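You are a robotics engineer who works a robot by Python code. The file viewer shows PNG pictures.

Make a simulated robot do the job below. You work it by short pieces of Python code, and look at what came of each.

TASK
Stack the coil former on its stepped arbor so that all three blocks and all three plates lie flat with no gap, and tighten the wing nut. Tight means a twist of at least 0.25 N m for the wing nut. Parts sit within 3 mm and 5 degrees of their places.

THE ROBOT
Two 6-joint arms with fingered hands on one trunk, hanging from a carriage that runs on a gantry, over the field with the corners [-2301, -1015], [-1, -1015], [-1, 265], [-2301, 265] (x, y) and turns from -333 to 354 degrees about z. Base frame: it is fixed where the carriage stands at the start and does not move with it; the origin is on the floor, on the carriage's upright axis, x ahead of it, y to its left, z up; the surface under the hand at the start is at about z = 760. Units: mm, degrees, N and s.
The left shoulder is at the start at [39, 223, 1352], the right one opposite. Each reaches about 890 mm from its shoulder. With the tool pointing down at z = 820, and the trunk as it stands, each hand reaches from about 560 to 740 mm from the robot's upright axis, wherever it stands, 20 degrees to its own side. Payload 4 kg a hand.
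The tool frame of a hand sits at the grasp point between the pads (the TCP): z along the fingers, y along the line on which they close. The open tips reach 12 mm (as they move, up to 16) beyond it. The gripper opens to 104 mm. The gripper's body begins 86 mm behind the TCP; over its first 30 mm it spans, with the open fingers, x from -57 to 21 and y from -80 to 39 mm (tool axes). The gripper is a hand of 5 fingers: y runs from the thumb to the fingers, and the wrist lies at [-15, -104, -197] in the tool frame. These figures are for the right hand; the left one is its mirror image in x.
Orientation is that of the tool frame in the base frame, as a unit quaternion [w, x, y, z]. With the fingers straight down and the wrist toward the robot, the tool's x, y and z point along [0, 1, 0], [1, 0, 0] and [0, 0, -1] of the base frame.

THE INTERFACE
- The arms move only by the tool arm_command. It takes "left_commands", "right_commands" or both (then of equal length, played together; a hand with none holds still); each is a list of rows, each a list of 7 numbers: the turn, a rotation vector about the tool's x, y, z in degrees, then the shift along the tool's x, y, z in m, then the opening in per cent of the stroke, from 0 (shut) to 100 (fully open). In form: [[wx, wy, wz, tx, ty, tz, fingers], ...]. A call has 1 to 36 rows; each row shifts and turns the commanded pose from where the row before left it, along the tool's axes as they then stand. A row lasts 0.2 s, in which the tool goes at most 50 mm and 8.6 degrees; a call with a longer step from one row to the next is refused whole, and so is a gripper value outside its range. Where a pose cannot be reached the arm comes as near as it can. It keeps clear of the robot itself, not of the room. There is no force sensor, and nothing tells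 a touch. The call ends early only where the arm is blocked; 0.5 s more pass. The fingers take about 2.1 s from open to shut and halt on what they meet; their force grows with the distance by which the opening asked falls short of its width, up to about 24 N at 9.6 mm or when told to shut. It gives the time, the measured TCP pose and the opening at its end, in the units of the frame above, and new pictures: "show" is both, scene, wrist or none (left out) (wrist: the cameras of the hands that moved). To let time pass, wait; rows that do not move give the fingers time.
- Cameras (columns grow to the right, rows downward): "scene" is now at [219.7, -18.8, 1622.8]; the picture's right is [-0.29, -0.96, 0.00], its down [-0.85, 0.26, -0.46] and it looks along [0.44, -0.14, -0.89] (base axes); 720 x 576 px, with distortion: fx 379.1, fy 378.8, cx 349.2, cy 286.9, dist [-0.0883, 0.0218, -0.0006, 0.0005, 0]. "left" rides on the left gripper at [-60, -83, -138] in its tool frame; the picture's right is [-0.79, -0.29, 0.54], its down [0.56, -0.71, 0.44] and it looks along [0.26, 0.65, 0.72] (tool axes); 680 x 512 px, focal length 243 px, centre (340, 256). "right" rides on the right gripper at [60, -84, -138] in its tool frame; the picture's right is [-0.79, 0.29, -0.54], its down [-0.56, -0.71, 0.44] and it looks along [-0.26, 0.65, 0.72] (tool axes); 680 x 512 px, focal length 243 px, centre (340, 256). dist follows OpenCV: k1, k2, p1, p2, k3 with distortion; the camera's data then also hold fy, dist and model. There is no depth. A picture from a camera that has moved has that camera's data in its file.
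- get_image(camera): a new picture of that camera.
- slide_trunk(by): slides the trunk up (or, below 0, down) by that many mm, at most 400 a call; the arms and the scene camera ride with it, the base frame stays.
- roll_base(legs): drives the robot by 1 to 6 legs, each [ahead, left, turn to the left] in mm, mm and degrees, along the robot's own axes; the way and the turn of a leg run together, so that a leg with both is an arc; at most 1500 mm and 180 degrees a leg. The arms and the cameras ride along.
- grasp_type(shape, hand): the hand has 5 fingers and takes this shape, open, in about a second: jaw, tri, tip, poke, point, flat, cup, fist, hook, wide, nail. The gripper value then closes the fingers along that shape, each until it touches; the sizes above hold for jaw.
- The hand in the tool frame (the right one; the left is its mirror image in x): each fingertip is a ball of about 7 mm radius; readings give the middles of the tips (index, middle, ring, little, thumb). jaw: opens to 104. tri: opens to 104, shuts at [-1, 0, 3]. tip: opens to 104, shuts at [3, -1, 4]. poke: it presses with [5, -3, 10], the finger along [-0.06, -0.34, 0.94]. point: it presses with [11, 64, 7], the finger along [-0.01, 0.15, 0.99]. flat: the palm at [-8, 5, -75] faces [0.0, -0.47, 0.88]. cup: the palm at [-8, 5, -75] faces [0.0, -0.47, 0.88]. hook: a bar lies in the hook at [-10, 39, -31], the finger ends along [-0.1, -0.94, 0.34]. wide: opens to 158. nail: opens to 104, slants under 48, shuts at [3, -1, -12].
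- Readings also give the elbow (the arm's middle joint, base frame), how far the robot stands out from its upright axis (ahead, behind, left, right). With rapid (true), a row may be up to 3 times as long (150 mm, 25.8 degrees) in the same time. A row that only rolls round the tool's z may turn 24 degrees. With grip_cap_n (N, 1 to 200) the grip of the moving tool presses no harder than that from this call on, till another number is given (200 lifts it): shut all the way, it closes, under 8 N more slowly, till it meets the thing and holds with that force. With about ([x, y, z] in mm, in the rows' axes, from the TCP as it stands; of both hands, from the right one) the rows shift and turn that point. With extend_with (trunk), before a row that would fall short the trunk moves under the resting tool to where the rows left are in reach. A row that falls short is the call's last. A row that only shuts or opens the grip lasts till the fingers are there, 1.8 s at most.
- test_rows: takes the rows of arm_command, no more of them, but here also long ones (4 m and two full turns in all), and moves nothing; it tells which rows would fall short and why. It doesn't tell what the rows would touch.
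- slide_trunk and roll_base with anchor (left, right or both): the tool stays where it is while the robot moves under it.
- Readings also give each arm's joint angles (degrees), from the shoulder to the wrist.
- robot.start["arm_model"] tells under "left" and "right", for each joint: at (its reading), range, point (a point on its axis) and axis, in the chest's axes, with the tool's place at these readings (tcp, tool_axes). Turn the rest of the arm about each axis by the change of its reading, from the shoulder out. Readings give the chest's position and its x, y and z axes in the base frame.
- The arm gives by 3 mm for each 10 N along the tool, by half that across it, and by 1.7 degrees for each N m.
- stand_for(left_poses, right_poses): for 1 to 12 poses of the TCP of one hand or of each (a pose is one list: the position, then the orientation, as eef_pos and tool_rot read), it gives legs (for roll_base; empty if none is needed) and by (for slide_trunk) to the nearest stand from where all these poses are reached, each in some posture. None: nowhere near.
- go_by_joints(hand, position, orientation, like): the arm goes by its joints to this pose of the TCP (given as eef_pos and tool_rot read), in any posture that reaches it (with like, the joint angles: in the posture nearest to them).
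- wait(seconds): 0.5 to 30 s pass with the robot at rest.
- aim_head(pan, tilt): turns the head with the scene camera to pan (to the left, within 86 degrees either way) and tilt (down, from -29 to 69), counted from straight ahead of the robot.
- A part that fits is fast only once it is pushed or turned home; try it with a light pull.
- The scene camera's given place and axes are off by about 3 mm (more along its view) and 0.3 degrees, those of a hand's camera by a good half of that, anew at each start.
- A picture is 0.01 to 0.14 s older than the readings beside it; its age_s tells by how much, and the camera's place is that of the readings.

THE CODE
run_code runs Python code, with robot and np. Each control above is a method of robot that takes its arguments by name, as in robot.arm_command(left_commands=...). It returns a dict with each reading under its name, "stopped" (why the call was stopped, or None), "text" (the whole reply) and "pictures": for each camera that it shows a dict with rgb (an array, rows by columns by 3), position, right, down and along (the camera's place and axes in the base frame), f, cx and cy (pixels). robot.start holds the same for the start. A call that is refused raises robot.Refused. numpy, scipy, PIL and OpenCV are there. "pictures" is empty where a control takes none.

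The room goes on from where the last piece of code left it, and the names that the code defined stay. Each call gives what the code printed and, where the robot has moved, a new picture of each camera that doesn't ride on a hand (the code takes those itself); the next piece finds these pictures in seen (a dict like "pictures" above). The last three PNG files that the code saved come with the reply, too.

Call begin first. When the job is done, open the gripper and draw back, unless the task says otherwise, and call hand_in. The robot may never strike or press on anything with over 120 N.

Request:
begin()

```text
The code runs in /workdir/runs/start0.
time: 0.0
left_eef_pos: [598.0, 174.2, 1150.8]
left_tool_rot: [0.001, 0.707, 0.707, -0.001]
left_opening: 103.4
left_shape: jaw
left_fingertips: [[-11.3, 58.6, 2.7], [9.6, 58.4, 4.0], [31.3, 59.7, -1.0], [55.3, 54.9, -17.7], [-0.1, -58.4, 2.1]]
left_joint angles: [41.9, -17.5, 0.0, 99.9, -18.0, -104.3, -3.0]
left_elbow: [281.4, 120.8, 1127.8]
right_eef_pos: [512.0, -319.7, 1152.0]
right_tool_rot: [0.0, 0.707, 0.708, 0.0]
right_opening: 103.6
right_shape: jaw
right_fingertips: [[11.0, 57.5, 3.2], [-10.7, 59.4, 3.9], [-31.3, 58.7, -0.5], [-54.4, 55.4, -17.4], [0.1, -59.2, 1.7]]
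right_joint angles: [-30.9, 135.8, 0.0, 127.2, 37.1, -25.7, 103.7]
right_elbow: [192.0, -465.3, 1546.6]
trunk travel left (down, up): [-525.0, 275.0]
robot x, y, heading: [-3.3, -1.8, 0.0]
stands out: [675.0, 94.0, 293.0, 543.0]
chest position: [-1.1, 0.2, 1352.0]
chest axes: [[1.0, 0.0, 0.0], [0.0, 1.0, 0.0], [0.0, 0.0, 1.0]]
head pan, tilt: [-17.1, 62.7]
at 0 s; pictures: scene
```

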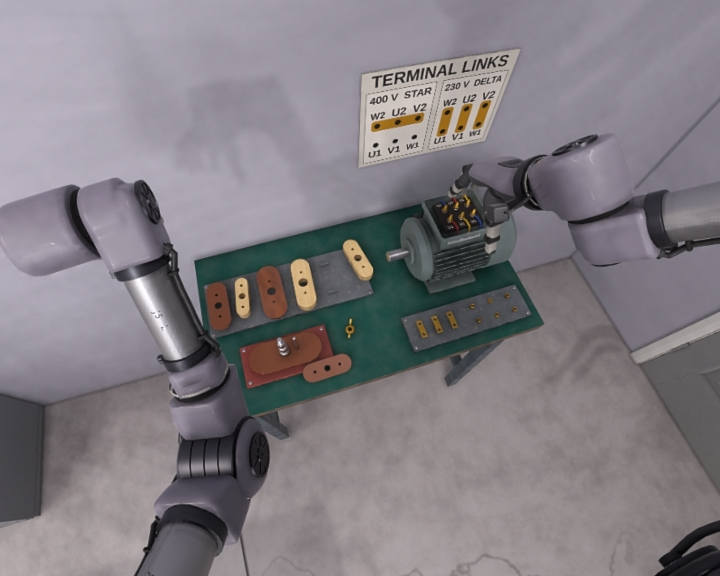

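```python
import numpy as np, cv2, json
from PIL import Image
print(robot.start.keys())
print(json.dumps(robot.start['arm_model'],default=lambda o:np.array(o).tolist()))
p=robot.start['pictures']['scene']
print({k:v for k,v in p.items() if k!='rgb'})
def save(img,name,box=None,s=1):
    im=Image.fromarray(img)
    if box: im=im.crop(box)
    if s!=1: im=im.resize((int(im.width*s),int(im.height*s)),Image.BICUBIC)
    im.save(name)
save(p['rgb'],'a.png',(190,225,400,415),5)
l=robot.get_image(camera='left');r=robot.get_image(camera='right')
print(l['text'])
save(l['pictures']['left']['rgb'],'l.png');save(r['pictures']['right']['rgb'],'r.png')
```

```text
dict_keys(['stopped', 'text', 'time', 'left_eef_pos', 'left_tool_rot', 'left_opening', 'left_shape', 'left_fingertips', 'left_joint angles', 'left_elbow', 'right_eef_pos', 'right_tool_rot', 'right_opening', 'right_shape', 'right_fingertips', 'right_joint angles', 'right_elbow', 'trunk travel left (down, up)', 'robot x, y, heading', 'stands out', 'chest position', 'chest axes', 'head pan, tilt', 'pictures', 'arm_model'])
{"left": {"at": [41.87, -17.49, 0.0, 99.85, -17.99, -104.25, -3.03], "range": [[-66.0, 170.0], [-23.0, 147.0], [0.0, 0.0], [2.0, 144.0], [-164.0, 164.0], [-115.0, 115.0], [-172.0, 172.0]], "point": [[40.0, 152.4, 0.0], [40.0, 223.0, 0.0], [105.7, 192.0, -73.3], [281.6, 119.6, -224.2], [366.2, 115.7, -164.9], [494.8, 189.0, -3.3], [527.9, 189.0, -47.2]], "axis": [[0.0, -1.0, 0.0], [0.7446, 0.0, 0.6675], [0.0, 0.0, 0.0], [-0.2006, -0.9538, 0.2238], [-0.6247, -0.0514, -0.7791], [0.0423, -0.9986, 0.032], [-0.6019, 0.0, 0.7986]], "slides": [false, false, false, false, false, false, false], "tcp": [599.2, 174.0, -200.5], "tool_axes": [[-0.0001, 1.0, -0.0001], [1.0, 0.0001, 0.0001], [0.0001, -0.0001, -1.0]]}, "right":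 {"at": [-30.93, 135.78, 0.0, 127.22, 37.13, -25.72, 103.65], "range": [[-66.0, 170.0], [-23.0, 147.0], [0.0, 0.0], [2.0, 144.0], [-164.0, 164.0], [-115.0, 115.0], [-172.0, 172.0]], "point": [[40.0, -152.3, 0.0], [40.0, -223.0, 0.0], [78.0, -295.0, 63.5], [192.7, -463.0, 196.0], [262.8, -438.1, 124.2], [408.0, -334.7, -3.2], [441.1, -334.7, -47.2]], "axis": [[0.0, -1.0, 0.0], [-0.8578, 0.0, 0.5139], [0.0, 0.0, 0.0], [0.3584, 0.7167, 0.5983], [0.4603, 0.4219, -0.7811], [0.776, 0.2362, 0.5848], [0.6018, 0.0002, -0.7986]], "slides": [false, false, false, false, false, false, false], "tcp": [512.5, -319.7, -200.5], "tool_axes": [[-0.0002, 1.0, 0.0001], [1.0, 0.0002, 0.0], [0.0, 0.0001, -1.0]]}}
{'position': array([ 219.7,  -18.8, 1622.8]), 'right': array([-0.2945, -0.9556,  0.    ]), 'down': array([-0.8492,  0.2617, -0.4586]), 'along': array([ 0.4382, -0.1351, -0.8887]), 'f': 379.1, 'cx': 349.2, 'cy': 286.9, 'fy': 378.8, 'dist': array([-0.0883,  0.0218, -0.0006,  0.0005,  0.    ]), 'model': 'radial', 'age_s': 0.017}
taken
at 0 s; pictures: a.png, l.png, r.png
```

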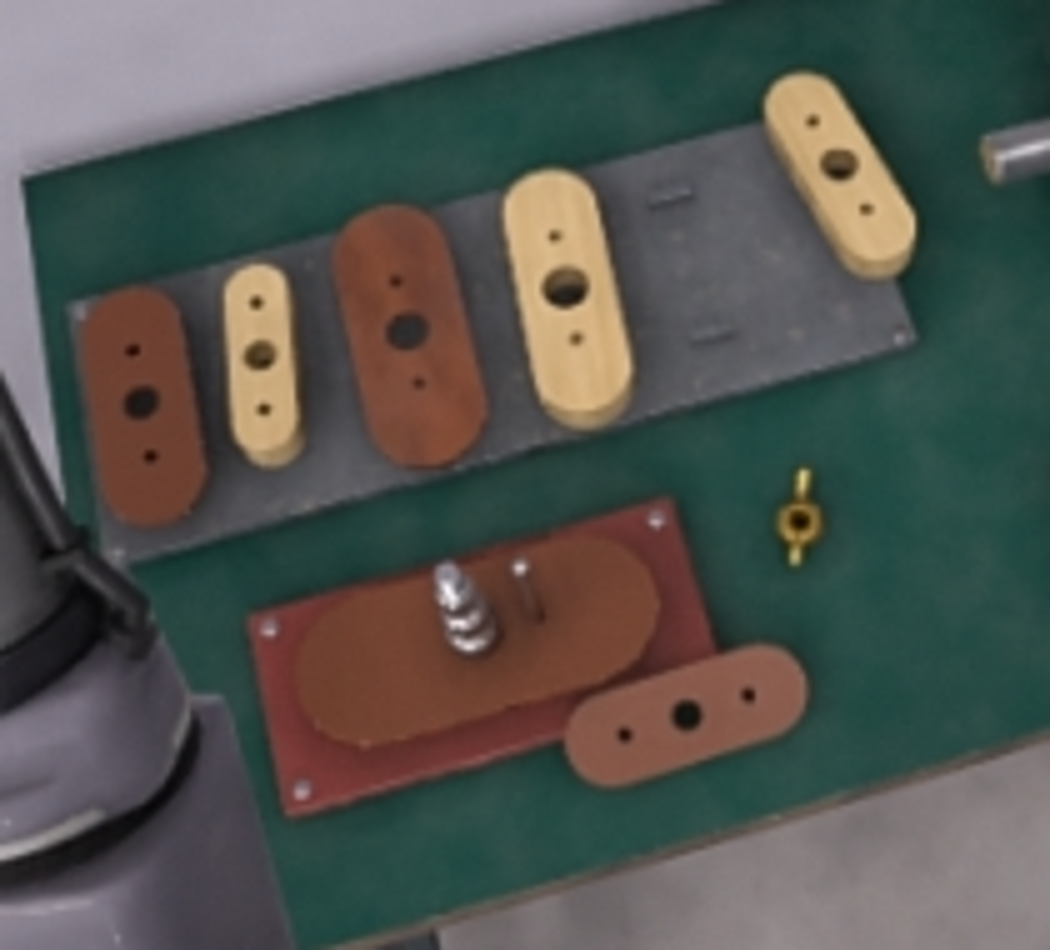

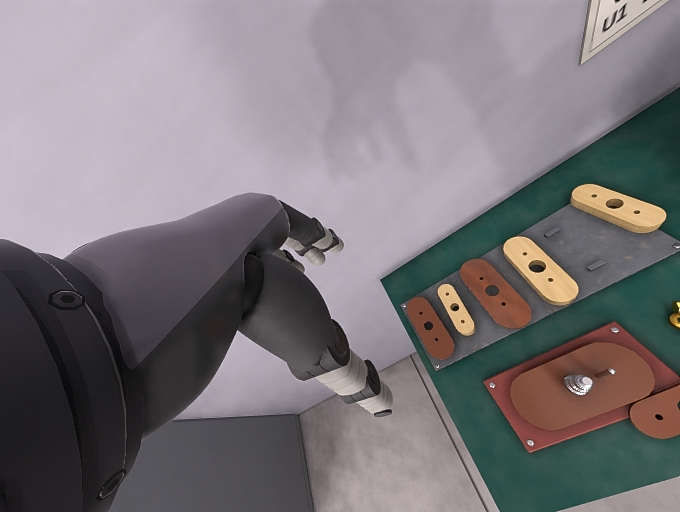

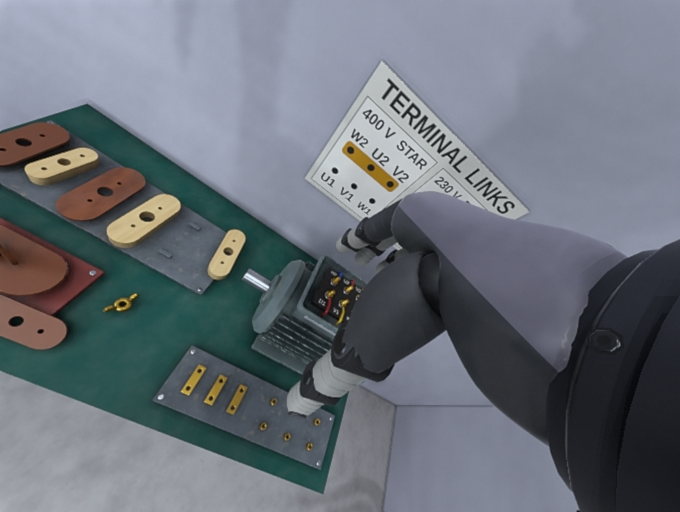

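```python
from scipy.spatial.transform import Rotation as Rot
np.set_printoptions(precision=2,suppress=True,linewidth=160)
def K(p): return np.array([[p['f'],0,p['cx']],[0,p.get('fy',p['f']),p['cy']],[0,0,1.]])
def Rc(p):
    M=np.array([p['right'],p['down'],p['along']]).T
    u,_,vt=np.linalg.svd(M); return u@vt
def ray(p,uv):
    d=np.array(p.get('dist',np.zeros(5)),float) if p.get('dist') is not None else np.zeros(5)
    n=cv2.undistortPoints(np.array(uv,float).reshape(-1,1,2),K(p),d).reshape(-1,2)
    v=np.c_[n,np.ones(len(n))]@Rc(p).T
    return v/np.linalg.norm(v,axis=1)[:,None]
def bp(p,uv,z):
    v=ray(p,uv);o=np.array(p['position'])
    return np.squeeze(o+v*((z-o[2])/v[:,2])[:,None])
def proj(p,X):
    d=np.array(p.get('dist',np.zeros(5)),float) if p.get('dist') is not None else np.zeros(5)
    Xc=(np.array(X,float).reshape(-1,3)-np.array(p['position']))@Rc(p)
    return np.squeeze(cv2.projectPoints(Xc,np.zeros(3),np.zeros(3),K(p),d)[0])
def tri(obs):
    A=np.zeros((3,3));b=np.zeros(3)
    for p,uv in obs:
        v=ray(p,uv)[0];M=np.eye(3)-np.outer(v,v);A+=M;b+=M@np.array(p['position'])
    X=np.linalg.solve(A,b)
    return X,[np.round(proj(p,X)-uv,1) for p,uv in obs]
S0=p;L0=l['pictures']['left'];R0=r['pictures']['right']
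print({k:v for k,v in L0.items() if k!='rgb'})
def sc(x,y): return (190+x/5-0.4,225+y/5-0.4)
for n,a,b,c in [('plM',sc(142,401),(428,326),(24,143)),('bS',sc(260,355),(454,306),(63,162)),('plL',sc(407,331),(492,291),(106,191)),('bL',sc(565,287),(537,267),(146,216)),('bM',sc(839,164),(614,204),(228,251)),('nut',sc(800,520),None,(122,303)),('plS',sc(687,715),None,(16,321)),('arb',sc(446,573),(586,382),None),('pin',sc(520,568),(612,371),None),('screw',sc(656,520),(615,330),(92,272))]:
    print(n,*tri([(P,u) for P,u in((S0,a),(L0,b),(R0,c)) if u]))
def ortho(p,x0,x1,y0,y1,z,s=3):
    xs=np.arange(x1,x0,-1/s);ys=np.arange(y1,y0,-1/s)
    Y,X=np.meshgrid(ys,xs)
    uv=proj(p,np.c_[X.ravel(),Y.ravel(),np.full(X.size,z)]).reshape(X.shape+(2,)).astype(np.float32)
    return cv2.remap(p['rgb'],uv[...,0],uv[...,1],cv2.INTER_CUBIC)
save(L0['rgb'],'l.png',(390,160,680,470),3.5)
save(R0['rgb'],'r.png',(0,100,270,370),3.5)
```

```text
{'position': array([ 514.4,  114.4, 1289.9]), 'right': array([-0.29, -0.79, -0.54]), 'down': array([-0.71,  0.56, -0.44]), 'along': array([ 0.65,  0.26, -0.72]), 'f': 243.2, 'cx': 340.0, 'cy': 256.0, 'age_s': 0.022}
plM [684.29 179.45 770.3 ] [array([0.3, 1.4]), array([ 0. , -0.6]), array([ 0.9, -1.4])]
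bS [687.95 115.61 780.59] [array([0.5, 0.8]), array([0.2, 0.9]), array([ 1.7, -1.5])]
plL [684.26  42.33 771.63] [array([0.7, 0.8]), array([-0.7, -0.5]), array([-0.2, -0.7])]
bL [679.   -39.6  782.05] [array([0.7, 0.9]), array([-0.4, -0.2]), array([ 0.4, -1.1])]
bM [ 709.17 -194.81  780.12] [array([1. , 0.6]), array([-0.8,  0.3]), array([ 0. , -1.1])]
nut [ 531.74 -117.96  763.78] [array([0.8, 0.9]), array([ 0.6, -1.8])]
plS [454.24 -40.21 765.6 ] [array([1.1, 1.1]), array([ 1. , -2.6])]
arb [511.61  44.14 880.61] [array([-0.3,  0.4]), array([ 0.4, -0.9])]
pin [511.27  13.96 865.57] [array([ 0., -0.]), array([-0. ,  0.1])]
screw [551.79 -51.89 766.01] [array([0.9, 0.7]), array([-0.5,  0.2]), array([ 0.4, -1.5])]
at 0 s; pictures: l.png, r.png
```

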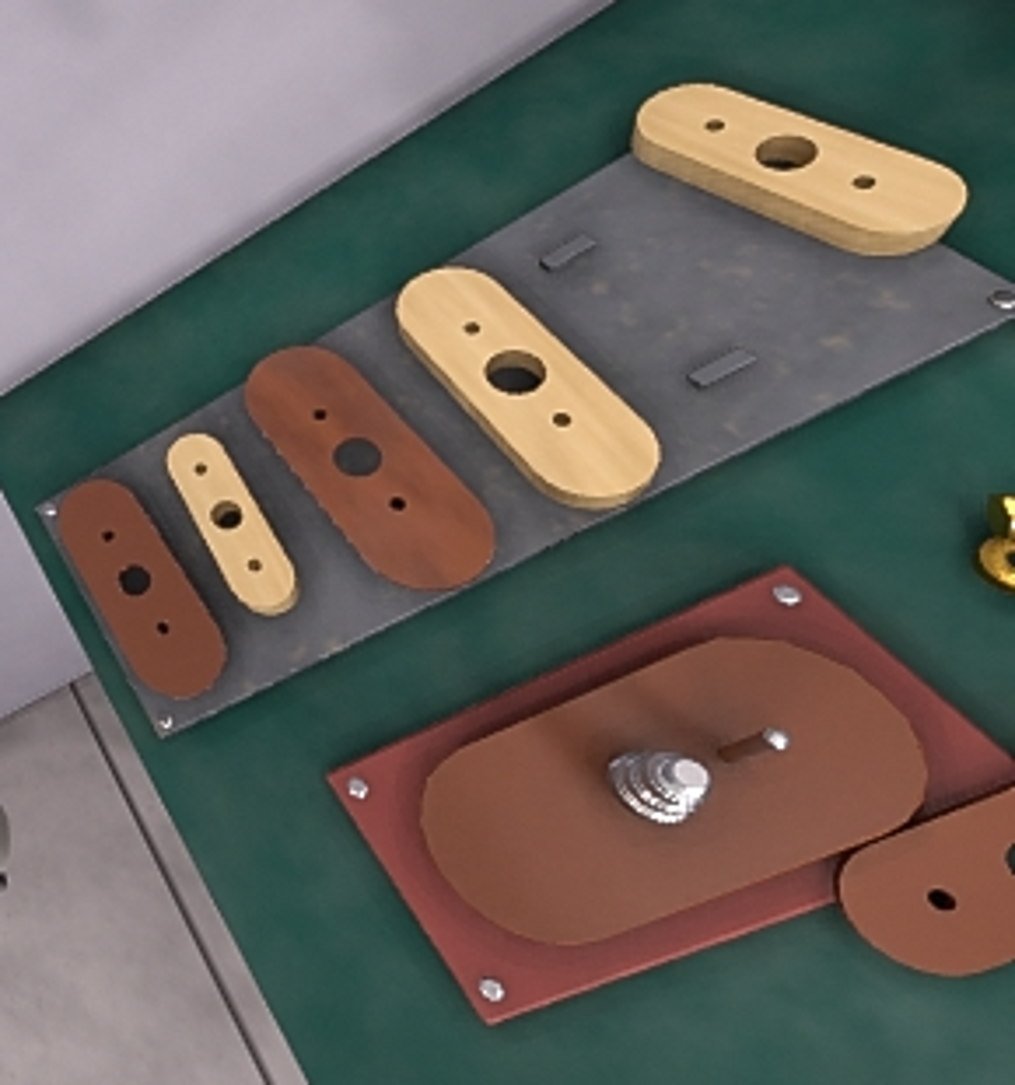

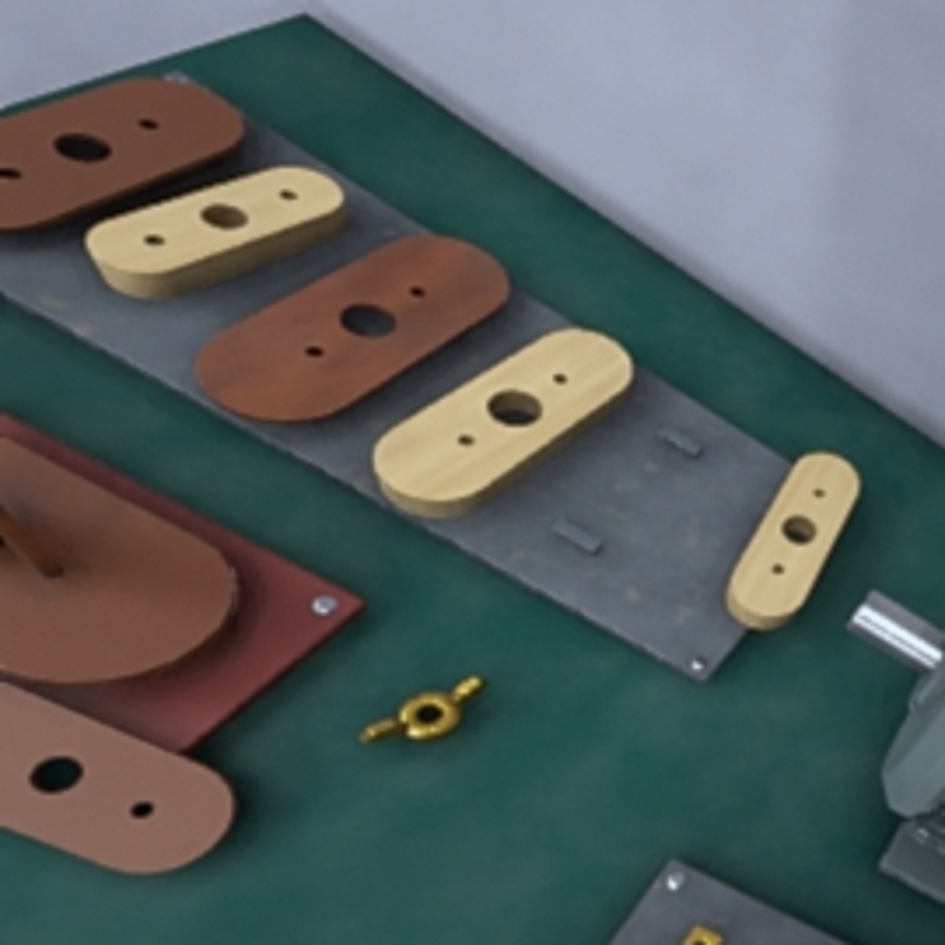

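```python
def grid(im,x1,y1,s,step=20):
    im=im.copy()
    H,W=im.shape[:2]
    for x in range(int(x1//step*step),int(x1-H/s),-step):
        v=int(round((x1-x)*s));cv2.line(im,(0,v),(12,v),(255,255,0),1);cv2.putText(im,str(x),(14,v+4),0,0.4,(255,255,0),1)
    for y in range(int(y1//step*step),int(y1-W/s),-step):
        u=int(round((y1-y)*s));cv2.line(im,(u,0),(u,12),(255,255,0),1);cv2.putText(im,str(y),(u-12,24),0,0.4,(255,255,0),1)
    return im
save(grid(ortho(S0,400,820,-260,240,770,2.2),820,240,2.2),'a.png')
save(grid(ortho(L0,400,820,-260,240,770,2.2),820,240,2.2),'b.png')
print(repr(L0['right']*1000))
print(l.keys())
```

```text
array([-289. , -789.3, -541.6])
dict_keys(['stopped', 'text', 'taken', 'pictures'])
at 0 s; pictures: a.png, b.png
```

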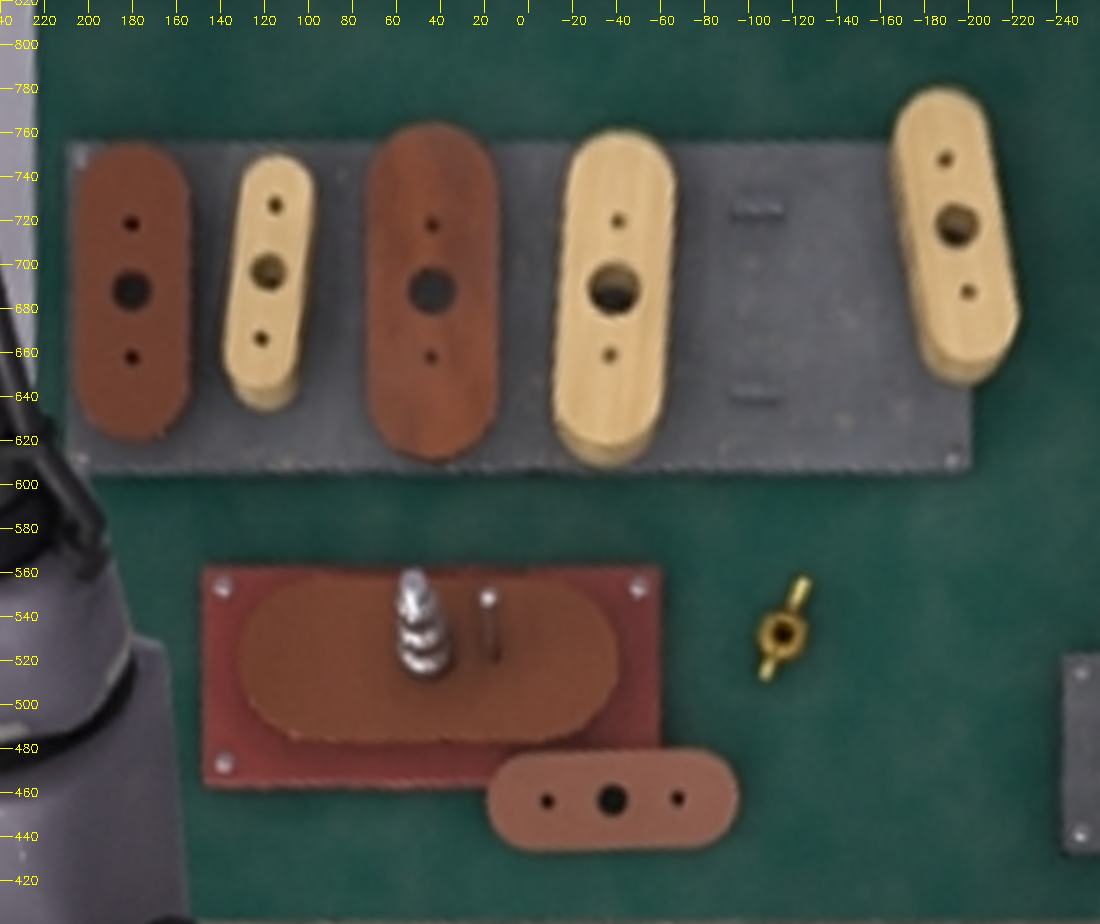

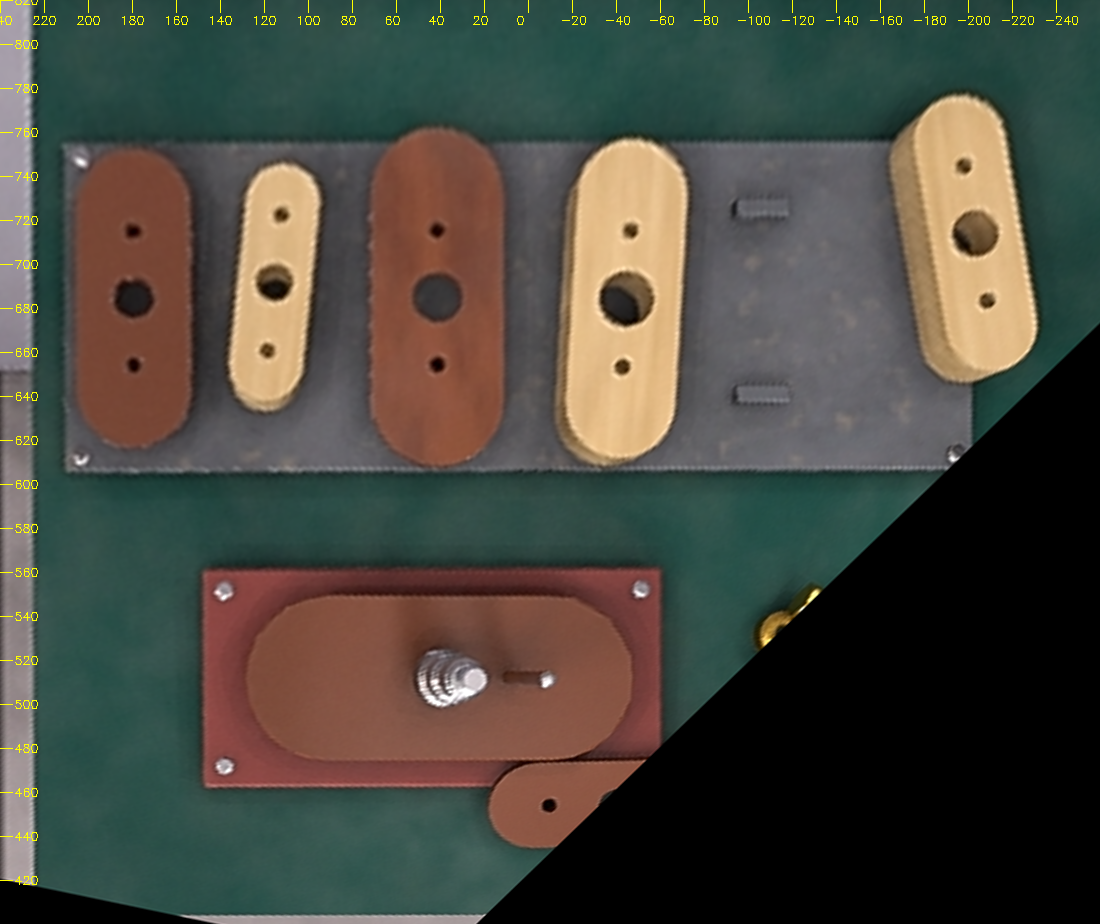

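```python
def q2R(q): return Rot.from_quat([q[1],q[2],q[3],q[0]]).as_matrix()
def R2q(R):
    q=Rot.from_matrix(R).as_quat(); return [q[3],q[0],q[1],q[2]]
R00=np.array([[0,1,0],[1,0,0],[0,0,-1.]]).T
def Rz(a): return Rot.from_euler('z',a,degrees=True).as_matrix()
def Rx(a): return Rot.from_euler('x',a,degrees=True).as_matrix()
def Ry(a): return Rot.from_euler('y',a,degrees=True).as_matrix()
def down(yaw): return Rz(yaw)@R00
last=robot.start
cmd={h:[np.array(last[h+'_eef_pos'],float),q2R(last[h+'_tool_rot']),100.] for h in('left','right')}
def meas(h): return np.array(last[h+'_eef_pos'],float),q2R(last[h+'_tool_rot'])
def mkrows(h,wps,step=30,astep=7):
    P,R,g=cmd[h];rows=[]
    for P1,R1,g1 in wps:
        P1=P if P1 is None else np.array(P1,float);R1=R if R1 is None else R1;g1=g if g1 is None else g1
        rv=Rot.from_matrix(R.T@R1).as_rotvec()
        n=int(max(1,np.ceil(np.linalg.norm(P1-P)/step-1e-6),np.ceil(np.degrees(np.linalg.norm(rv))/astep-1e-6)))
        Ri=R
        for i in range(n):
            rows.append([*np.degrees(rv/n),*(Ri.T@(P1-P)/n/1000),g1]);Ri=Ri@Rot.from_rotvec(rv/n).as_matrix()
        P,R,g=P1,R1,g1
    return [[float(x) for x in r] for r in rows],[P,R,g]
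def err(h):
    P,R=meas(h);return P-cmd[h][0],np.degrees(Rot.from_matrix(R@cmd[h][1].T).as_rotvec())
def stat(h):
    e=err(h);print(h,'t',last['time'],'pos',meas(h)[0],'err',e[0],'rot',e[1],'open',last[h+'_opening'],'J',last[h+'_joint angles'])
def path(h,wps,step=30,astep=7,quiet=False,**kw):
    global last
    rows,end=mkrows(h,wps,step,astep)
    for i in range(0,len(rows),36):
        last=robot.arm_command(**{h+'_commands':rows[i:i+36]},**kw)
        if last['stopped']:
            print('STOPPED',last['stopped'],last['text']);P,R=meas(h);cmd[h]=[P,R,end[2]];return False
    cmd[h]=end
    if not quiet: stat(h)
    return True
def mv(h,P=None,R=None,g=None,**kw): return path(h,[(P,R,g)],**kw)
def test(h,wps):
    rows,_=mkrows(h,wps,1000,90);t=robot.test_rows(**{h+'_commands':rows});print(t['text'])
def pic(c):
    p=robot.get_image(camera=c)['pictures'][c]
    if c!='scene': p['tool']=meas(c);p['cam']=c
    return p
for h,yaw in(('left',-90),('right',90),('left',0),('right',0)):
    for P in([684,-40,780],[684,180,775],[710,-195,780],[511,44,810],[454,-40,770]):
        print(h,yaw,P,end=' ');test(h,[(P,down(yaw),None)])
```

```text
degrees; no clear posture reaches the last pose from here; with extend_with the robot looks for a place from which the rows are in reach)
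left fingertips at the last pose, as now bent (base frame): [[699.0, -252.0, 777.0], [720.0, -253.0, 776.0], [741.0, -253.0, 780.0], [765.0, -249.0, 798.0], [710.0, -135.0, 778.0]]
left -90 [511, 44, 810] left hand would fall short: row 1, 2 (row 1: the arm would meet the robot's body; short by 126.0 mm and 31.0 degrees; another posture of the arm reaches the last pose; with extend_with the robot looks for a place from which the rows are in reach)
left fingertips at the last pose, as now bent (base frame): [[500.0, -13.0, 807.0], [521.0, -14.0, 806.0], [542.0, -14.0, 810.0], [566.0, -10.0, 828.0], [511.0, 104.0, 808.0]]
left -90 [454, -40, 770] left hand would fall short: row 1, 2 (row 1: the arm would meet the robot's body; short by 202.0 mm and 40.0 degrees; another posture of the arm reaches the last pose; with extend_with the robot looks for a place from which the rows are in reach)
left fingertips at the last pose, as now bent (base frame): [[443.0, -97.0, 767.0], [464.0, -98.0, 766.0], [485.0, -98.0, 770.0], [509.0, -94.0, 788.0], [454.0, 20.0, 768.0]]
right 90 [684, -40, 780] right hand would fall short: row 1 (row 1: joint 2 at its end (1 is at the shoulder); short by 416.0 mm and 76.0 degrees; the last pose is in reach with the trunk moved by -350.0 mm; with extend_with the robot looks for a place from which the rows are in reach)
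right fingertips at the last pose, as now bent (base frame): [[673.0, 18.0, 777.0], [694.0, 19.0, 776.0], [715.0, 19.0, 780.0], [739.0, 15.0, 798.0], [684.0, -99.0, 778.0]]
right 90 [684, 180, 775] right hand would fall short: row 1 (row 1: joint 2 at its end (1 is at the shoulder); short by 576.0 mm and 79.0 degrees; no clear posture reaches the last pose from here; with extend_with the robot looks for a place from which the rows are in reach)
right fingertips at the last pose, as now bent (base frame): [[673.0, 238.0, 772.0], [694.0, 239.0, 771.0], [715.0, 239.0, 775.0], [739.0, 235.0, 793.0], [684.0, 121.0, 773.0]]
right 90 [710, -195, 780] right hand would fall short: row 1 (row 1: the arm can't take that pose from this posture; short by 370.0 mm and 76.0 degrees; no clear posture reaches the last pose from here; with extend_with the robot looks for a place from which the rows are in reach)
right fingertips at the last pose, as now bent (base frame): [[698.0, -137.0, 777.0], [719.0, -136.0, 776.0], [740.0, -136.0, 780.0], [764.0, -140.0, 798.0], [709.0, -254.0, 777.0]]
right 90 [511, 44, 810] right hand would fall short: row 1 (row 1: joint 2 at its end (1 is at the shoulder); short by 403.0 mm and 72.0 degrees; another posture of the arm reaches the last pose; with extend_with the robot looks for a place from which the rows are in reach)
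right fingertips at the last pose, as now bent (base frame): [[500.0, 102.0, 807.0], [521.0, 103.0, 806.0], [542.0, 103.0, 810.0], [566.0, 99.0, 828.0], [511.0, -15.0, 808.0]]
right 90 [454, -40, 770] right hand would fall short: row 1 (row 1: joint 2 at its end (1 is at the shoulder); short by 361.0 mm and 68.0 degrees; another posture of the arm reaches the last pose; with extend_with the robot looks for a place from which the rows are in reach)
right fingertips at the last pose, as now bent (base frame): [[443.0, 18.0, 767.0], [464.0, 19.0, 766.0], [485.0, 19.0, 770.0], [509.0, 15.0, 788.0], [454.0, -99.0, 768.0]]
left 0 [684, -40, 780] left hand would fall short: row 1 (row 1: the arm would meet the robot's body; short by 412.0 mm and 0.0 degrees; the last pose is in reach with the trunk moved by -200.0 mm; with extend_with the robot looks for a place from which the rows are in reach)
left fingertips at the last pose, as now bent (base frame): [[742.0, -50.0, 777.0], [743.0, -29.0, 776.0], [743.0, -8.0, 780.0], [739.0, 16.0, 798.0], [625.0, -39.0, 778.0]]
left 0 [684, 180, 775] left hand would fall short: row 1 (row 1: the arm is stretched; short by 6.0 mm and 0.0 degrees; the last pose is in reach with the trunk moved by -100.0 mm; with extend_with the robot looks for a place from which the rows are in reach)
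left fingertips at the last pose, as now bent (base frame): [[742.0, 170.0, 773.0], [743.0, 191.0, 772.0], [743.0, 212.0, 776.0], [739.0, 236.0, 794.0], [625.0, 181.0, 774.0]]
left 0 [710, -195, 780] left hand would fall short: row 1 (row 1: the arm would meet the robot's body; short by 517.0 mm and 0.0 degrees; no clear posture reaches the last pose from here; with extend_with the robot looks for a place from which the rows are in reach)
left fingertips at the last pose, as now bent (base frame): [[768.0, -205.0, 777.0], [769.0, -184.0, 776.0], [769.0, -163.0, 780.0], [765.0, -139.0, 798.0], [651.0, -194.0, 778.0]]
left 0 [511, 44, 810] left hand would fall short: row 1 (row 1: the arm would meet the robot's body; short by 356.0 mm and 0.0 degrees; the last pose is in reach with the trunk moved by 150.0 mm; with extend_with the robot looks for a place from which the rows are in reach)
left fingertips at the last pose, as now bent (base frame): [[569.0, 34.0, 807.0], [570.0, 55.0, 806.0], [570.0, 76.0, 810.0], [566.0, 100.0, 828.0], [452.0, 45.0, 808.0]]
left 0 [454, -40, 770] left hand would fall short: row 1 (row 1: the arm would meet the robot's body; short by 444.0 mm and 0.0 degrees; no clear posture reaches the last pose from here; with extend_with the robot looks for a place from which the rows are in reach)
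left fingertips at the last pose, as now bent (base frame): [[512.0, -50.0, 767.0], [513.0, -29.0, 766.0], [513.0, -8.0, 770.0], [509.0, 16.0, 788.0], [395.0, -39.0, 768.0]]
right 0 [684, -40, 780] right hand would fall short: row 1 (row 1: joint 2 at its end (1 is at the shoulder); short by 432.0 mm and 0.0 degrees; the last pose is in reach with the trunk moved by -50.0 mm; with extend_with the robot looks for a place from which the rows are in reach)
right fingertips at the last pose, as now bent (base frame): [[742.0, -29.0, 777.0], [743.0, -50.0, 776.0], [743.0, -71.0, 780.0], [739.0, -95.0, 798.0], [625.0, -40.0, 778.0]]
right 0 [684, 180, 775] right hand would fall short: row 1 (row 1: joint 2 at its end (1 is at the shoulder); short by 595.0 mm and 0.0 degrees; no clear posture reaches the last pose from here; with extend_with the robot looks for a place from which the rows are in reach)
right fingertips at the last pose, as now bent (base frame): [[742.0, 191.0, 772.0], [743.0, 170.0, 771.0], [743.0, 149.0, 775.0], [739.0, 125.0, 793.0], [625.0, 180.0, 773.0]]
right 0 [710, -195, 780] right hand would fall short: row 1 (row 1: joint 2 at its end (1 is at the shoulder); short by 355.0 mm and 0.0 degrees; the last pose is in reach with the trunk moved by -150.0 mm; with extend_with the robot looks for a place from which the rows are in reach)
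right fingertips at the last pose, as now bent (base frame): [[767.0, -184.0, 777.0], [768.0, -205.0, 776.0], [768.0, -226.0, 780.0], [764.0, -250.0, 797.0], [650.0, -195.0, 778.0]]
right 0 [511, 44, 810] right hand would fall short: row 1 (row 1: joint 2 at its end (1 is at the shoulder); short by 428.0 mm and 0.0 degrees; no clear posture reaches the last pose from here; with extend_with the robot looks for a place from which the rows are in reach)
right fingertips at the last pose, as now bent (base frame): [[569.0, 55.0, 807.0], [570.0, 34.0, 806.0], [570.0, 13.0, 810.0], [566.0, -11.0, 828.0], [452.0, 44.0, 808.0]]
right 0 [454, -40, 770] right hand would fall short: row 1 (row 1: joint 2 at its end (1 is at the shoulder); short by 382.0 mm and 0.0 degrees; the last pose is in reach with the trunk moved by 150.0 mm; with extend_with the robot looks for a place from which the rows are in reach)
right fingertips at the last pose, as now bent (base frame): [[512.0, -29.0, 767.0], [513.0, -50.0, 766.0], [513.0, -71.0, 770.0], [509.0, -95.0, 788.0], [395.0, -40.0, 768.0]]
at 0 s; pictures: scene
```

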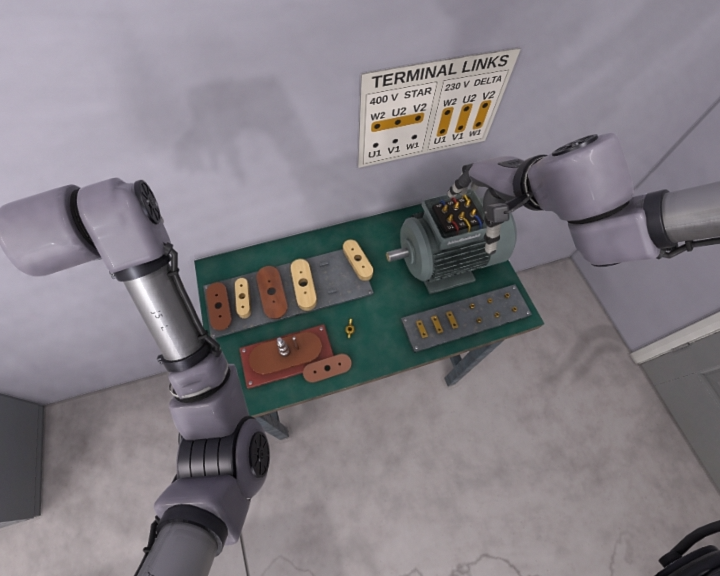

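```python
from scipy.optimize import least_squares
AM=robot.start['arm_model'];IDX=[0,1,3,4,5,6]
def fk(h,q,pts=False):
    m=AM[h];R=np.eye(3);t=np.zeros(3);out=[]
    for i in range(7):
        a=np.array(m['axis'][i],float);pt=np.array(m['point'][i],float)
        out.append(R@pt+t)
        if i==2: continue
        a=a/np.linalg.norm(a);th=np.radians(q[i]-m['at'][i])
        Kx=np.array([[0,-a[2],a[1]],[a[2],0,-a[0]],[-a[1],a[0],0]])
        Ri=np.eye(3)+np.sin(th)*Kx+(1-np.cos(th))*Kx@Kx
        t=t+R@(pt-Ri@pt);R=R@Ri
    P=R@np.array(m['tcp'])+t;RR=R@np.array(m['tool_axes']).T
    return (P,RR,np.array(out)) if pts else (P,RR)
LO=np.array(AM['left']['range'])[:,0];HI=np.array(AM['left']['range'])[:,1]
def ik(h,P,R,q0,chest=None,head=None):
    if chest is None: chest=np.array(last['chest position']);C=np.array(last['chest axes']).T
    else: C=Rz(head or 0)
    Pc=C.T@(np.array(P)-chest);Rr=C.T@R
    q=np.array(q0,float)
    for it in range(60):
        p,r=fk(h,q);e=np.r_[Pc-p,200*Rot.from_matrix(Rr@r.T).as_rotvec()]
        if np.linalg.norm(e)<0.05: return (q+180)%360-180
        J=np.zeros((6,6))
        for k,i in enumerate(IDX):
            qq=q.copy();qq[i]+=0.01;p2,r2=fk(h,qq);D=r2@r.T
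            J[:,k]=np.r_[p2-p,100*np.array([D[2,1]-D[1,2],D[0,2]-D[2,0],D[1,0]-D[0,1]])]/0.01
        dq=np.linalg.solve(J.T@J+0.01*np.eye(6),J.T@e);dq*=min(1,20/np.abs(dq).max());q[IDX]+=dq
    return None
def marg(q): return min((q-LO)[IDX].min(),(HI-q)[IDX].min())
rng=np.random.default_rng(0)
def allik(h,P,R,chest=None,head=None,n=25):
    S=[]
    for k in range(n):
        q=ik(h,P,R,LO+(HI-LO)*rng.random(7),chest,head)
        if q is not None and marg(q)>0 and all(np.abs(q-s).max()>2 for s in S):S.append(q)
    return S
import time;t0=time.time()
for ch in ([0,0,1352],[0,0,1150],[0,-150,1200]):
  print('chest',ch)
  for P,yaw in(([684,-40,780],-90),([511,44,810],0),([511,44,900],-90),([684,180,780],-90)):
    for q in allik('left',P,down(yaw),np.array(ch),n=14): print(P,yaw,q.round(),'elbow',(fk('left',q,1)[2][3]+ch).round())
print(time.time()-t0)
```

```text
chest [0, 0, 1352]
[511, 44, 900] -90 [  27.   -3.    0.   69. -146.   94.   94.] elbow [ 220.  205. 1058.]
[511, 44, 900] -90 [  26.  -17.    0.   82.   22. -102.  -77.] elbow [ 210.  122. 1069.]
chest [0, 0, 1150]
chest [0, -150, 1200]
[511, 44, 810] 0 [ 11. -17.   0. 110. -15. -83.  -6.] elbow [130. -26. 882.]
[511, 44, 900] -90 [  35.   17.    0.   81. -124.  113.  105.] elbow [254. 174. 948.]
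23.443547010421753
at 0 s; pictures: none, as the robot has not moved
```

```python
def bfk(h,Q):
    m=AM[h];N=len(Q);R=np.tile(np.eye(3),(N,1,1));t=np.zeros((N,3));ax=[];ps=[]
    for i in IDX:
        a=np.array(m['axis'][i],float);a/=np.linalg.norm(a);pt=np.array(m['point'][i],float)
        ax.append(R@a);ps.append(R@pt+t)
        th=np.radians(Q[:,i]-m['at'][i])[:,None,None]
        Kx=np.array([[0,-a[2],a[1]],[a[2],0,-a[0]],[-a[1],a[0],0]])
        Ri=np.eye(3)+np.sin(th)*Kx+(1-np.cos(th))*(Kx@Kx)
        t=t+np.einsum('nij,nj->ni',R,pt-Ri@pt);R=R@Ri
    return R@np.array(m['tcp'])+t,R@np.array(m['tool_axes']).T,np.stack(ax,1),np.stack(ps,1)
def bik(h,P,R,Q,iters=40):
    Q=Q.copy()
    for it in range(iters):
        p,r,ax,ps=bfk(h,Q)
        e=np.c_[P-p,200*Rot.from_matrix(R@r.transpose(0,2,1)).as_rotvec()]
        J=np.concatenate([np.cross(ax,p[:,None]-ps),200*ax],2).transpose(0,2,1)
        JT=J.transpose(0,2,1)
        dq=np.degrees(np.linalg.solve(JT@J+20*np.eye(6),JT@e[...,None])[...,0])
        dq*=np.minimum(1,20/(np.abs(dq).max(1)+1e-9))[:,None];Q[:,IDX]+=dq
    Q=(Q+180)%360-180
    ok=np.linalg.norm(e,axis=1)<0.5
    return Q,ok,np.minimum(Q-LO,HI-Q)[:,IDX].min(1)
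def allik(h,P,R,chest=None,head=0,n=60):
    if chest is None: chest=np.array(last['chest position']);head=last['robot x, y, heading'][2]
    C=Rz(head);Q,ok,m=bik(h,np.tile(C.T@(np.array(P)-chest),(n,1)),np.tile(C.T@R,(n,1,1)),LO+(HI-LO)*rng.random((n,7)),60)
    S=[]
    for q in Q[ok&(m>0)]:
        if all(np.abs(q-s).max()>3 for s in S):S.append(q)
    return sorted(S,key=lambda q:-q[1])
t0=time.time()
for ch,hd in (([0,0,1200],-45),([0,-100,1200],-45),([0,0,1300],-60),([0,-100,1100],-20)):
  print('chest',ch,hd)
  for P,yaw in(([684,-40,780],-90),([511,44,810],0),([511,44,900],-90),([684,180,780],-90)):
    for q in allik('left',P,down(yaw),np.array(ch),hd): print(P,yaw,q.round(),'elbow',(Rz(hd)@fk('left',q,1)[2][3]+ch).round())
print(time.time()-t0)
```

```text
chest [0, 0, 1200] -45
[684, -40, 780] -90 [  19.   45.    0.   61. -104.   73.  109.] elbow [433. 224. 978.]
[684, -40, 780] -90 [ 16.  41.   0.  86.  68. -77. -48.] elbow [417. 219. 959.]
[511, 44, 810] 0 [-65. 110.   0. 139.   6. -74. 147.] elbow [ 500.  273. 1223.]
[511, 44, 810] 0 [ -21.   68.    0.  133. -157.   85.  -94.] elbow [ 397.  368. 1066.]
[511, 44, 810] 0 [-21.  21.   0. 135. -11. -91.  54.] elbow [211. 276. 888.]
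[684, 180, 780] -90 [-21.  81.   0.  79. 125. -52. -78.] elbow [ 431.  364. 1136.]
[684, 180, 780] -90 [-14.  68.   0.  56. -59.  65.  83.] elbow [ 411.  357. 1070.]
chest [0, -100, 1200] -45
[684, -40, 780] -90 [  1.  59.   0.  88.  88. -65. -54.] elbow [ 418.  216. 1025.]
[684, -40, 780] -90 [  5.  56.   0.  62. -85.  69. 101.] elbow [ 422.  199. 1013.]
[684, 180, 780] -90 [-30.  85.   0.  62. 144. -60. -99.] elbow [ 436.  264. 1158.]
[684, 180, 780] -90 [-22.  71.   0.  43. -46.  71.  67.] elbow [ 407.  270. 1087.]
chest [0, 0, 1300] -60
[684, -40, 780] -90 [-13.  58.   0.  80.  92. -46. -56.] elbow [ 461.  232. 1117.]
[684, -40, 780] -90 [ -8.  54.   0.  54. -73.  52.  94.] elbow [ 453.  215. 1094.]
[511, 44, 810] 0 [-49.  37.   0. 124. -14. -70.  95.] elbow [ 300.  342. 1096.]
[684, 180, 780] -90 [ -41.   75.    0.   57.  154.  -49. -108.] elbow [ 482.  275. 1211.]
[684, 180, 780] -90 [-37.  62.   0.  44. -30.  57.  59.] elbow [ 439.  292. 1152.]
chest [0, -100, 1100] -20
[684, -40, 780] -90 [  49.   23.    0.   50. -128.   95.  100.] elbow [402. 134. 913.]
[684, -40, 780] -90 [  47.   15.    0.   71.   48. -104.  -62.] elbow [390.  87. 893.]
[511, 44, 810] 0 [-45. 132.   0. 140.  19. -54. 136.] elbow [ 375.  273. 1241.]
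[511, 44, 810] 0 [  10.   45.    0.  130. -151.  100. -138.] elbow [265. 301. 867.]
[511, 44, 810] 0 [  10.    2.    0.  134.  -11. -108.   13.] elbow [203.  74. 767.]
[511, 44, 900] -90 [-29. 120.   0. 108. -23.  38.  95.] elbow [ 318.  339. 1235.]
[511, 44, 900] -90 [ 24.  52.   0. 125.  92. -98. -25.] elbow [313. 311. 918.]
[511, 44, 900] -90 [ 27.  49.   0. 101. -94. 101. 133.] elbow [324. 296. 913.]
[684, 180, 780] -90 [  49.   43.    0.   35. -117.  100.   80.] elbow [391. 245. 957.]
[684, 180, 780] -90 [  45.   39.    0.   61.   67. -106.  -77.] elbow [385. 227. 931.]
3.3368802070617676
at 0 s; pictures: none, as the robot has not moved
```

```python
poses=[([684,42,780],-90),([684,180,775],-90),([679,-40,900],-90),([709,-195,785],-80),([600,0,930],-45),([511,44,930],0),([511,44,805],0),([454,-40,770],0),([511,44,870],-60)]
G=np.array([(x,y,z,hd) for x in(0,-60,-120,-180) for y in range(-300,201,50) for z in range(1100,1451,50) for hd in range(-100,1,10)],float)
C=Rot.from_euler('z',G[:,3:4],degrees=True).as_matrix();CT=C.transpose(0,2,1)
Q=np.tile(np.array([0,55,0,85,85,-60,-55.]),(len(G),1));M=[];QS=[]
for P,yaw in poses:
    Qn,ok,m=bik('left',np.einsum('nij,nj->ni',CT,np.array(P)-G[:,:3]),CT@down(yaw),Q,25)
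    m=np.minimum(m,Qn[:,3]-25);m=np.where(ok&(Qn[:,5]<-10),m,-99);Q=np.where((m>-20)[:,None],Qn,Q);M.append(m);QS.append(Qn)
M=np.array(M).T;QS=np.array(QS)
for sel in(list(range(9)),[0,1,2,4,5,6,8],[0,1,2,3,4,5,6,8]):
    s=M[:,sel].min(1);print(sel)
    for i in np.argsort(-s)[:6]: print(G[i],M[i].round())
    print(QS[:,np.argmax(s)].round())
```

```text
[0, 1, 2, 3, 4, 5, 6, 7, 8]
[   0.    0. 1350.  -50.] [37. 22. 49.  9. 24. 10. 34. 19. 13.]
[   0.   50. 1300.  -50.] [50. 44. 40. 16. 19.  8. 27. 11. 16.]
[   0.  100. 1250.  -50.] [47. 53. 31. 15. 18.  7. 24.  4.  8.]
[   0.  -50. 1250.  -30.] [30. 30. 17.  9. 23.  8. 23.  2. 13.]
[   0.    0. 1300.  -40.] [41. 33. 29.  1. 22. 10. 29.  8. 16.]
[   0.   50. 1250.  -40.] [37. 43. 22.  3. 22. 11. 20. -1. 11.]
[[  5.  45.   0.  62.  83. -61. -74.]
 [ -0.  54.   0.  47. 103. -64. -95.]
 [  5.  49.   0.  87.  75. -66. -47.]
 [ 40.  20.   0.  34.  49. -54. -62.]
 [-36.  67.   0. 120.  22. -41.  53.]
 [-32.  30.   0. 134.  -9. -84.  70.]
 [-29.  17.   0. 110. -20. -62.  67.]
 [-22.  -4.   0. 101. -37. -58.  61.]
 [-53.  63.   0. 119.   8. -25.  47.]]
[0, 1, 2, 4, 5, 6, 8]
[   0.  200. 1400.  -70.] [ 28.  28.  53. -99.  34.  26.  33.  20.  31.]
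[   0.  150. 1400.  -60.] [ 24.  23.  51. -99.  35.  27.  28.  16.  31.]
[   0.  200. 1350.  -60.] [ 36.  43.  45. -99.  33.  23.  24.  12.  25.]
[   0.  150. 1400.  -70.] [ 31.  22.  56. -99.  27.  21.  37.  23.  21.]
[   0.  100. 1350.  -50.] [ 35.  34.  40. -99.  29.  20.  25.   9.  23.]
[   0.   50. 1350.  -40.] [ 24.  21.  33. -99.  32.  20.  21.   6.  25.]
[[  4.  43.   0.  53.  85. -46. -68.]
 [-14.  53.   0.  53. 114. -43. -86.]
 [  2.  48.   0.  78.  70. -53. -37.]
 [ 43.  23.   0.  19.  48. -38. -52.]
 [-22.  45.   0. 110.  14. -55.  49.]
 [-19.  15.   0. 118. -21. -89.  75.]
 [-17.  10.   0.  93. -28. -67.  83.]
 [ -6.  -3.   0.  78. -42. -64.  86.]
 [-34.  35.   0. 113.   9. -43.  34.]]
[0, 1, 2, 3, 4, 5, 6, 8]
[   0.    0. 1350.  -50.] [37. 22. 49.  9. 24. 10. 34. 19. 13.]
[   0.  -50. 1250.  -30.] [30. 30. 17.  9. 23.  8. 23.  2. 13.]
[   0.   50. 1300.  -50.] [50. 44. 40. 16. 19.  8. 27. 11. 16.]
[   0.  100. 1250.  -50.] [47. 53. 31. 15. 18.  7. 24.  4.  8.]
[   0.    0. 1200.  -30.] [ 25.  27.  12.   8.  11.   5.  15. -10.   9.]
[   0.   50. 1250.  -40.] [37. 43. 22.  3. 22. 11. 20. -1. 11.]
[[  5.  45.   0.  62.  83. -61. -74.]
 [ -0.  54.   0.  47. 103. -64. -95.]
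 [  5.  49.   0.  87.  75. -66. -47.]
 [ 40.  20.   0.  34.  49. -54. -62.]
 [-36.  67.   0. 120.  22. -41.  53.]
 [-32.  30.   0. 134.  -9. -84.  70.]
 [-29.  17.   0. 110. -20. -62.  67.]
 [-22.  -4.   0. 101. -37. -58.  61.]
 [-53.  63.   0. 119.   8. -25.  47.]]
at 0 s; pictures: none, as the robot has not moved
```

```python
a=robot.aim_head(pan=-80,tilt=35);b=robot.aim_head(pan=60,tilt=35)
save(a['pictures']['scene']['rgb'],'a.png');save(b['pictures']['scene']['rgb'],'b.png')
print(tri([(S0,(521,49)),(R0,(528,213))]),tri([(S0,(360,167)),(R0,(305,179))]),tri([(S0,(362,74)),(R0,(382,60))]))
print(tri([(S0,(388,256)),(R0,(246,276))]))
last=robot.aim_head(pan=0,tilt=60)
```

```text
(array([ 843.15, -576.53, 1195.99]), [array([1.6, 0. ]), array([-1.4, -1.3])]) (array([ 855.24, -241.77,  949.03]), [array([-0.1,  0.2]), array([ 0.2, -0.1])]) (array([ 848.41, -238.49, 1196.77]), [array([ 0.6, -0.8]), array([-1.3,  0.1])])
(array([ 660.52, -256.9 ,  827.11]), [array([0.9, 1.8]), array([ 1. , -2.3])])
at 6 s; pictures: scene, a.png, b.png
```

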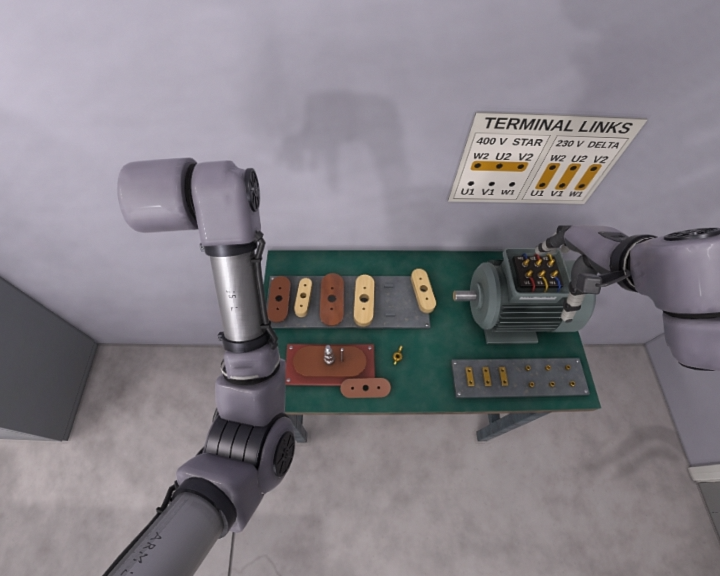

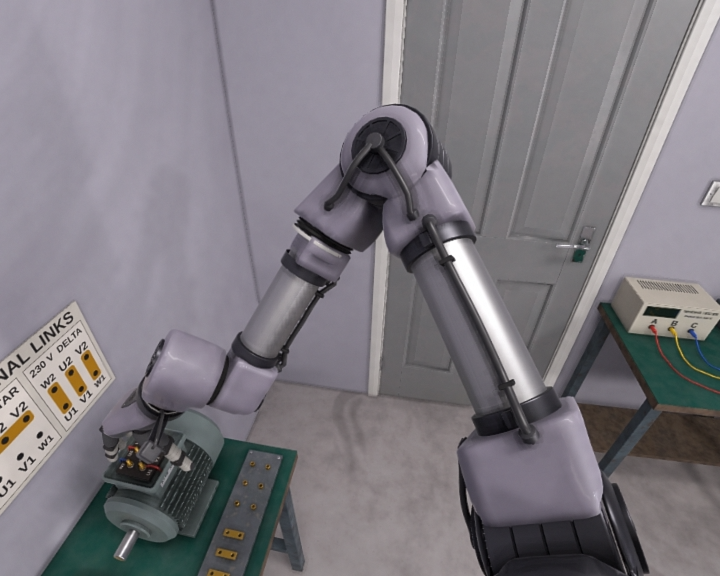

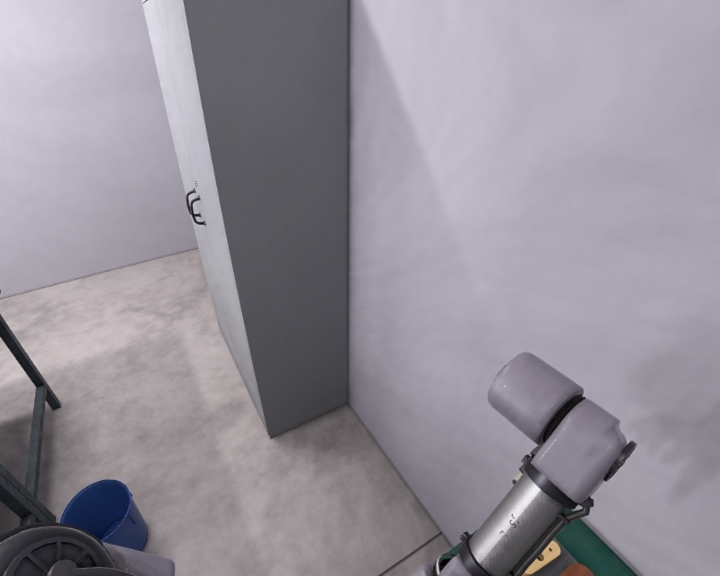

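```python
S1=seen['scene']
def sync(h):
    P,R=meas(h);cmd[h]=[P,R,cmd[h][2]]
last=robot.roll_base(legs=[[0,130,0],[0,0,-60]])
print(last['text'])
last=robot.aim_head(pan=48,tilt=62)
sync('left');sync('right')
for P,yaw in(([560,0,1050],-45),):
    print(allik('left',P,down(yaw)))
    test('left',[(P,down(yaw),None)])
```

```text
time: 9.8
left_eef_pos: [457.3, -292.3, 1150.6]
left_tool_rot: [0.0, 0.963, 0.27, 0.0]
left_opening: 103.8
left_shape: jaw
left_fingertips: [[-11.3, 58.6, 2.7], [9.6, 58.4, 4.0], [31.3, 59.7, -1.0], [55.3, 54.9, -17.7], [-0.1, -58.4, 2.1]]
left_joint angles: [41.9, -17.5, 0.0, 99.8, -18.1, -104.3, -3.1]
left_elbow: [248.6, -49.2, 1129.4]
right_eef_pos: [-10.0, -473.6, 1150.5]
right_tool_rot: [0.0, 0.963, 0.269, 0.001]
right_opening: 103.7
right_shape: jaw
right_fingertips: [[11.0, 57.5, 3.2], [-10.7, 59.4, 3.9], [-31.3, 58.7, -0.5], [-54.4, 55.4, -17.4], [0.1, -59.2, 1.7]]
right_joint angles: [-30.9, 135.6, 0.0, 127.2, 37.0, -25.7, 103.7]
right_elbow: [-299.4, -275.8, 1546.7]
trunk travel left (down, up): [-525.0, 275.0]
robot x, y, heading: [-0.9, 130.8, -58.6]
stands out: [675.0, 94.0, 292.0, 544.0]
chest position: [-1.5, 130.8, 1352.3]
chest axes: [[0.5176, -0.8556, -0.0001], [0.8556, 0.5176, -0.0004], [0.0004, 0.0001, 1.0]]
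head pan, tilt: [0.0, 60.0]
[]
left hand would fall short: row 1 (row 1: the arm can't take that pose from this posture; short by 17.0 mm and 1.0 degrees; the last pose is in reach with the trunk moved by 50.0 mm; with extend_with the robot looks for a place from which the rows are in reach)
left fingertips at the last pose, as now bent (base frame): [[594.0, -49.0, 1049.0], [610.0, -35.0, 1048.0], [625.0, -20.0, 1052.0], [639.0, 0.0, 1070.0], [520.0, 42.0, 1050.0]]
at 11 s; pictures: scene
```

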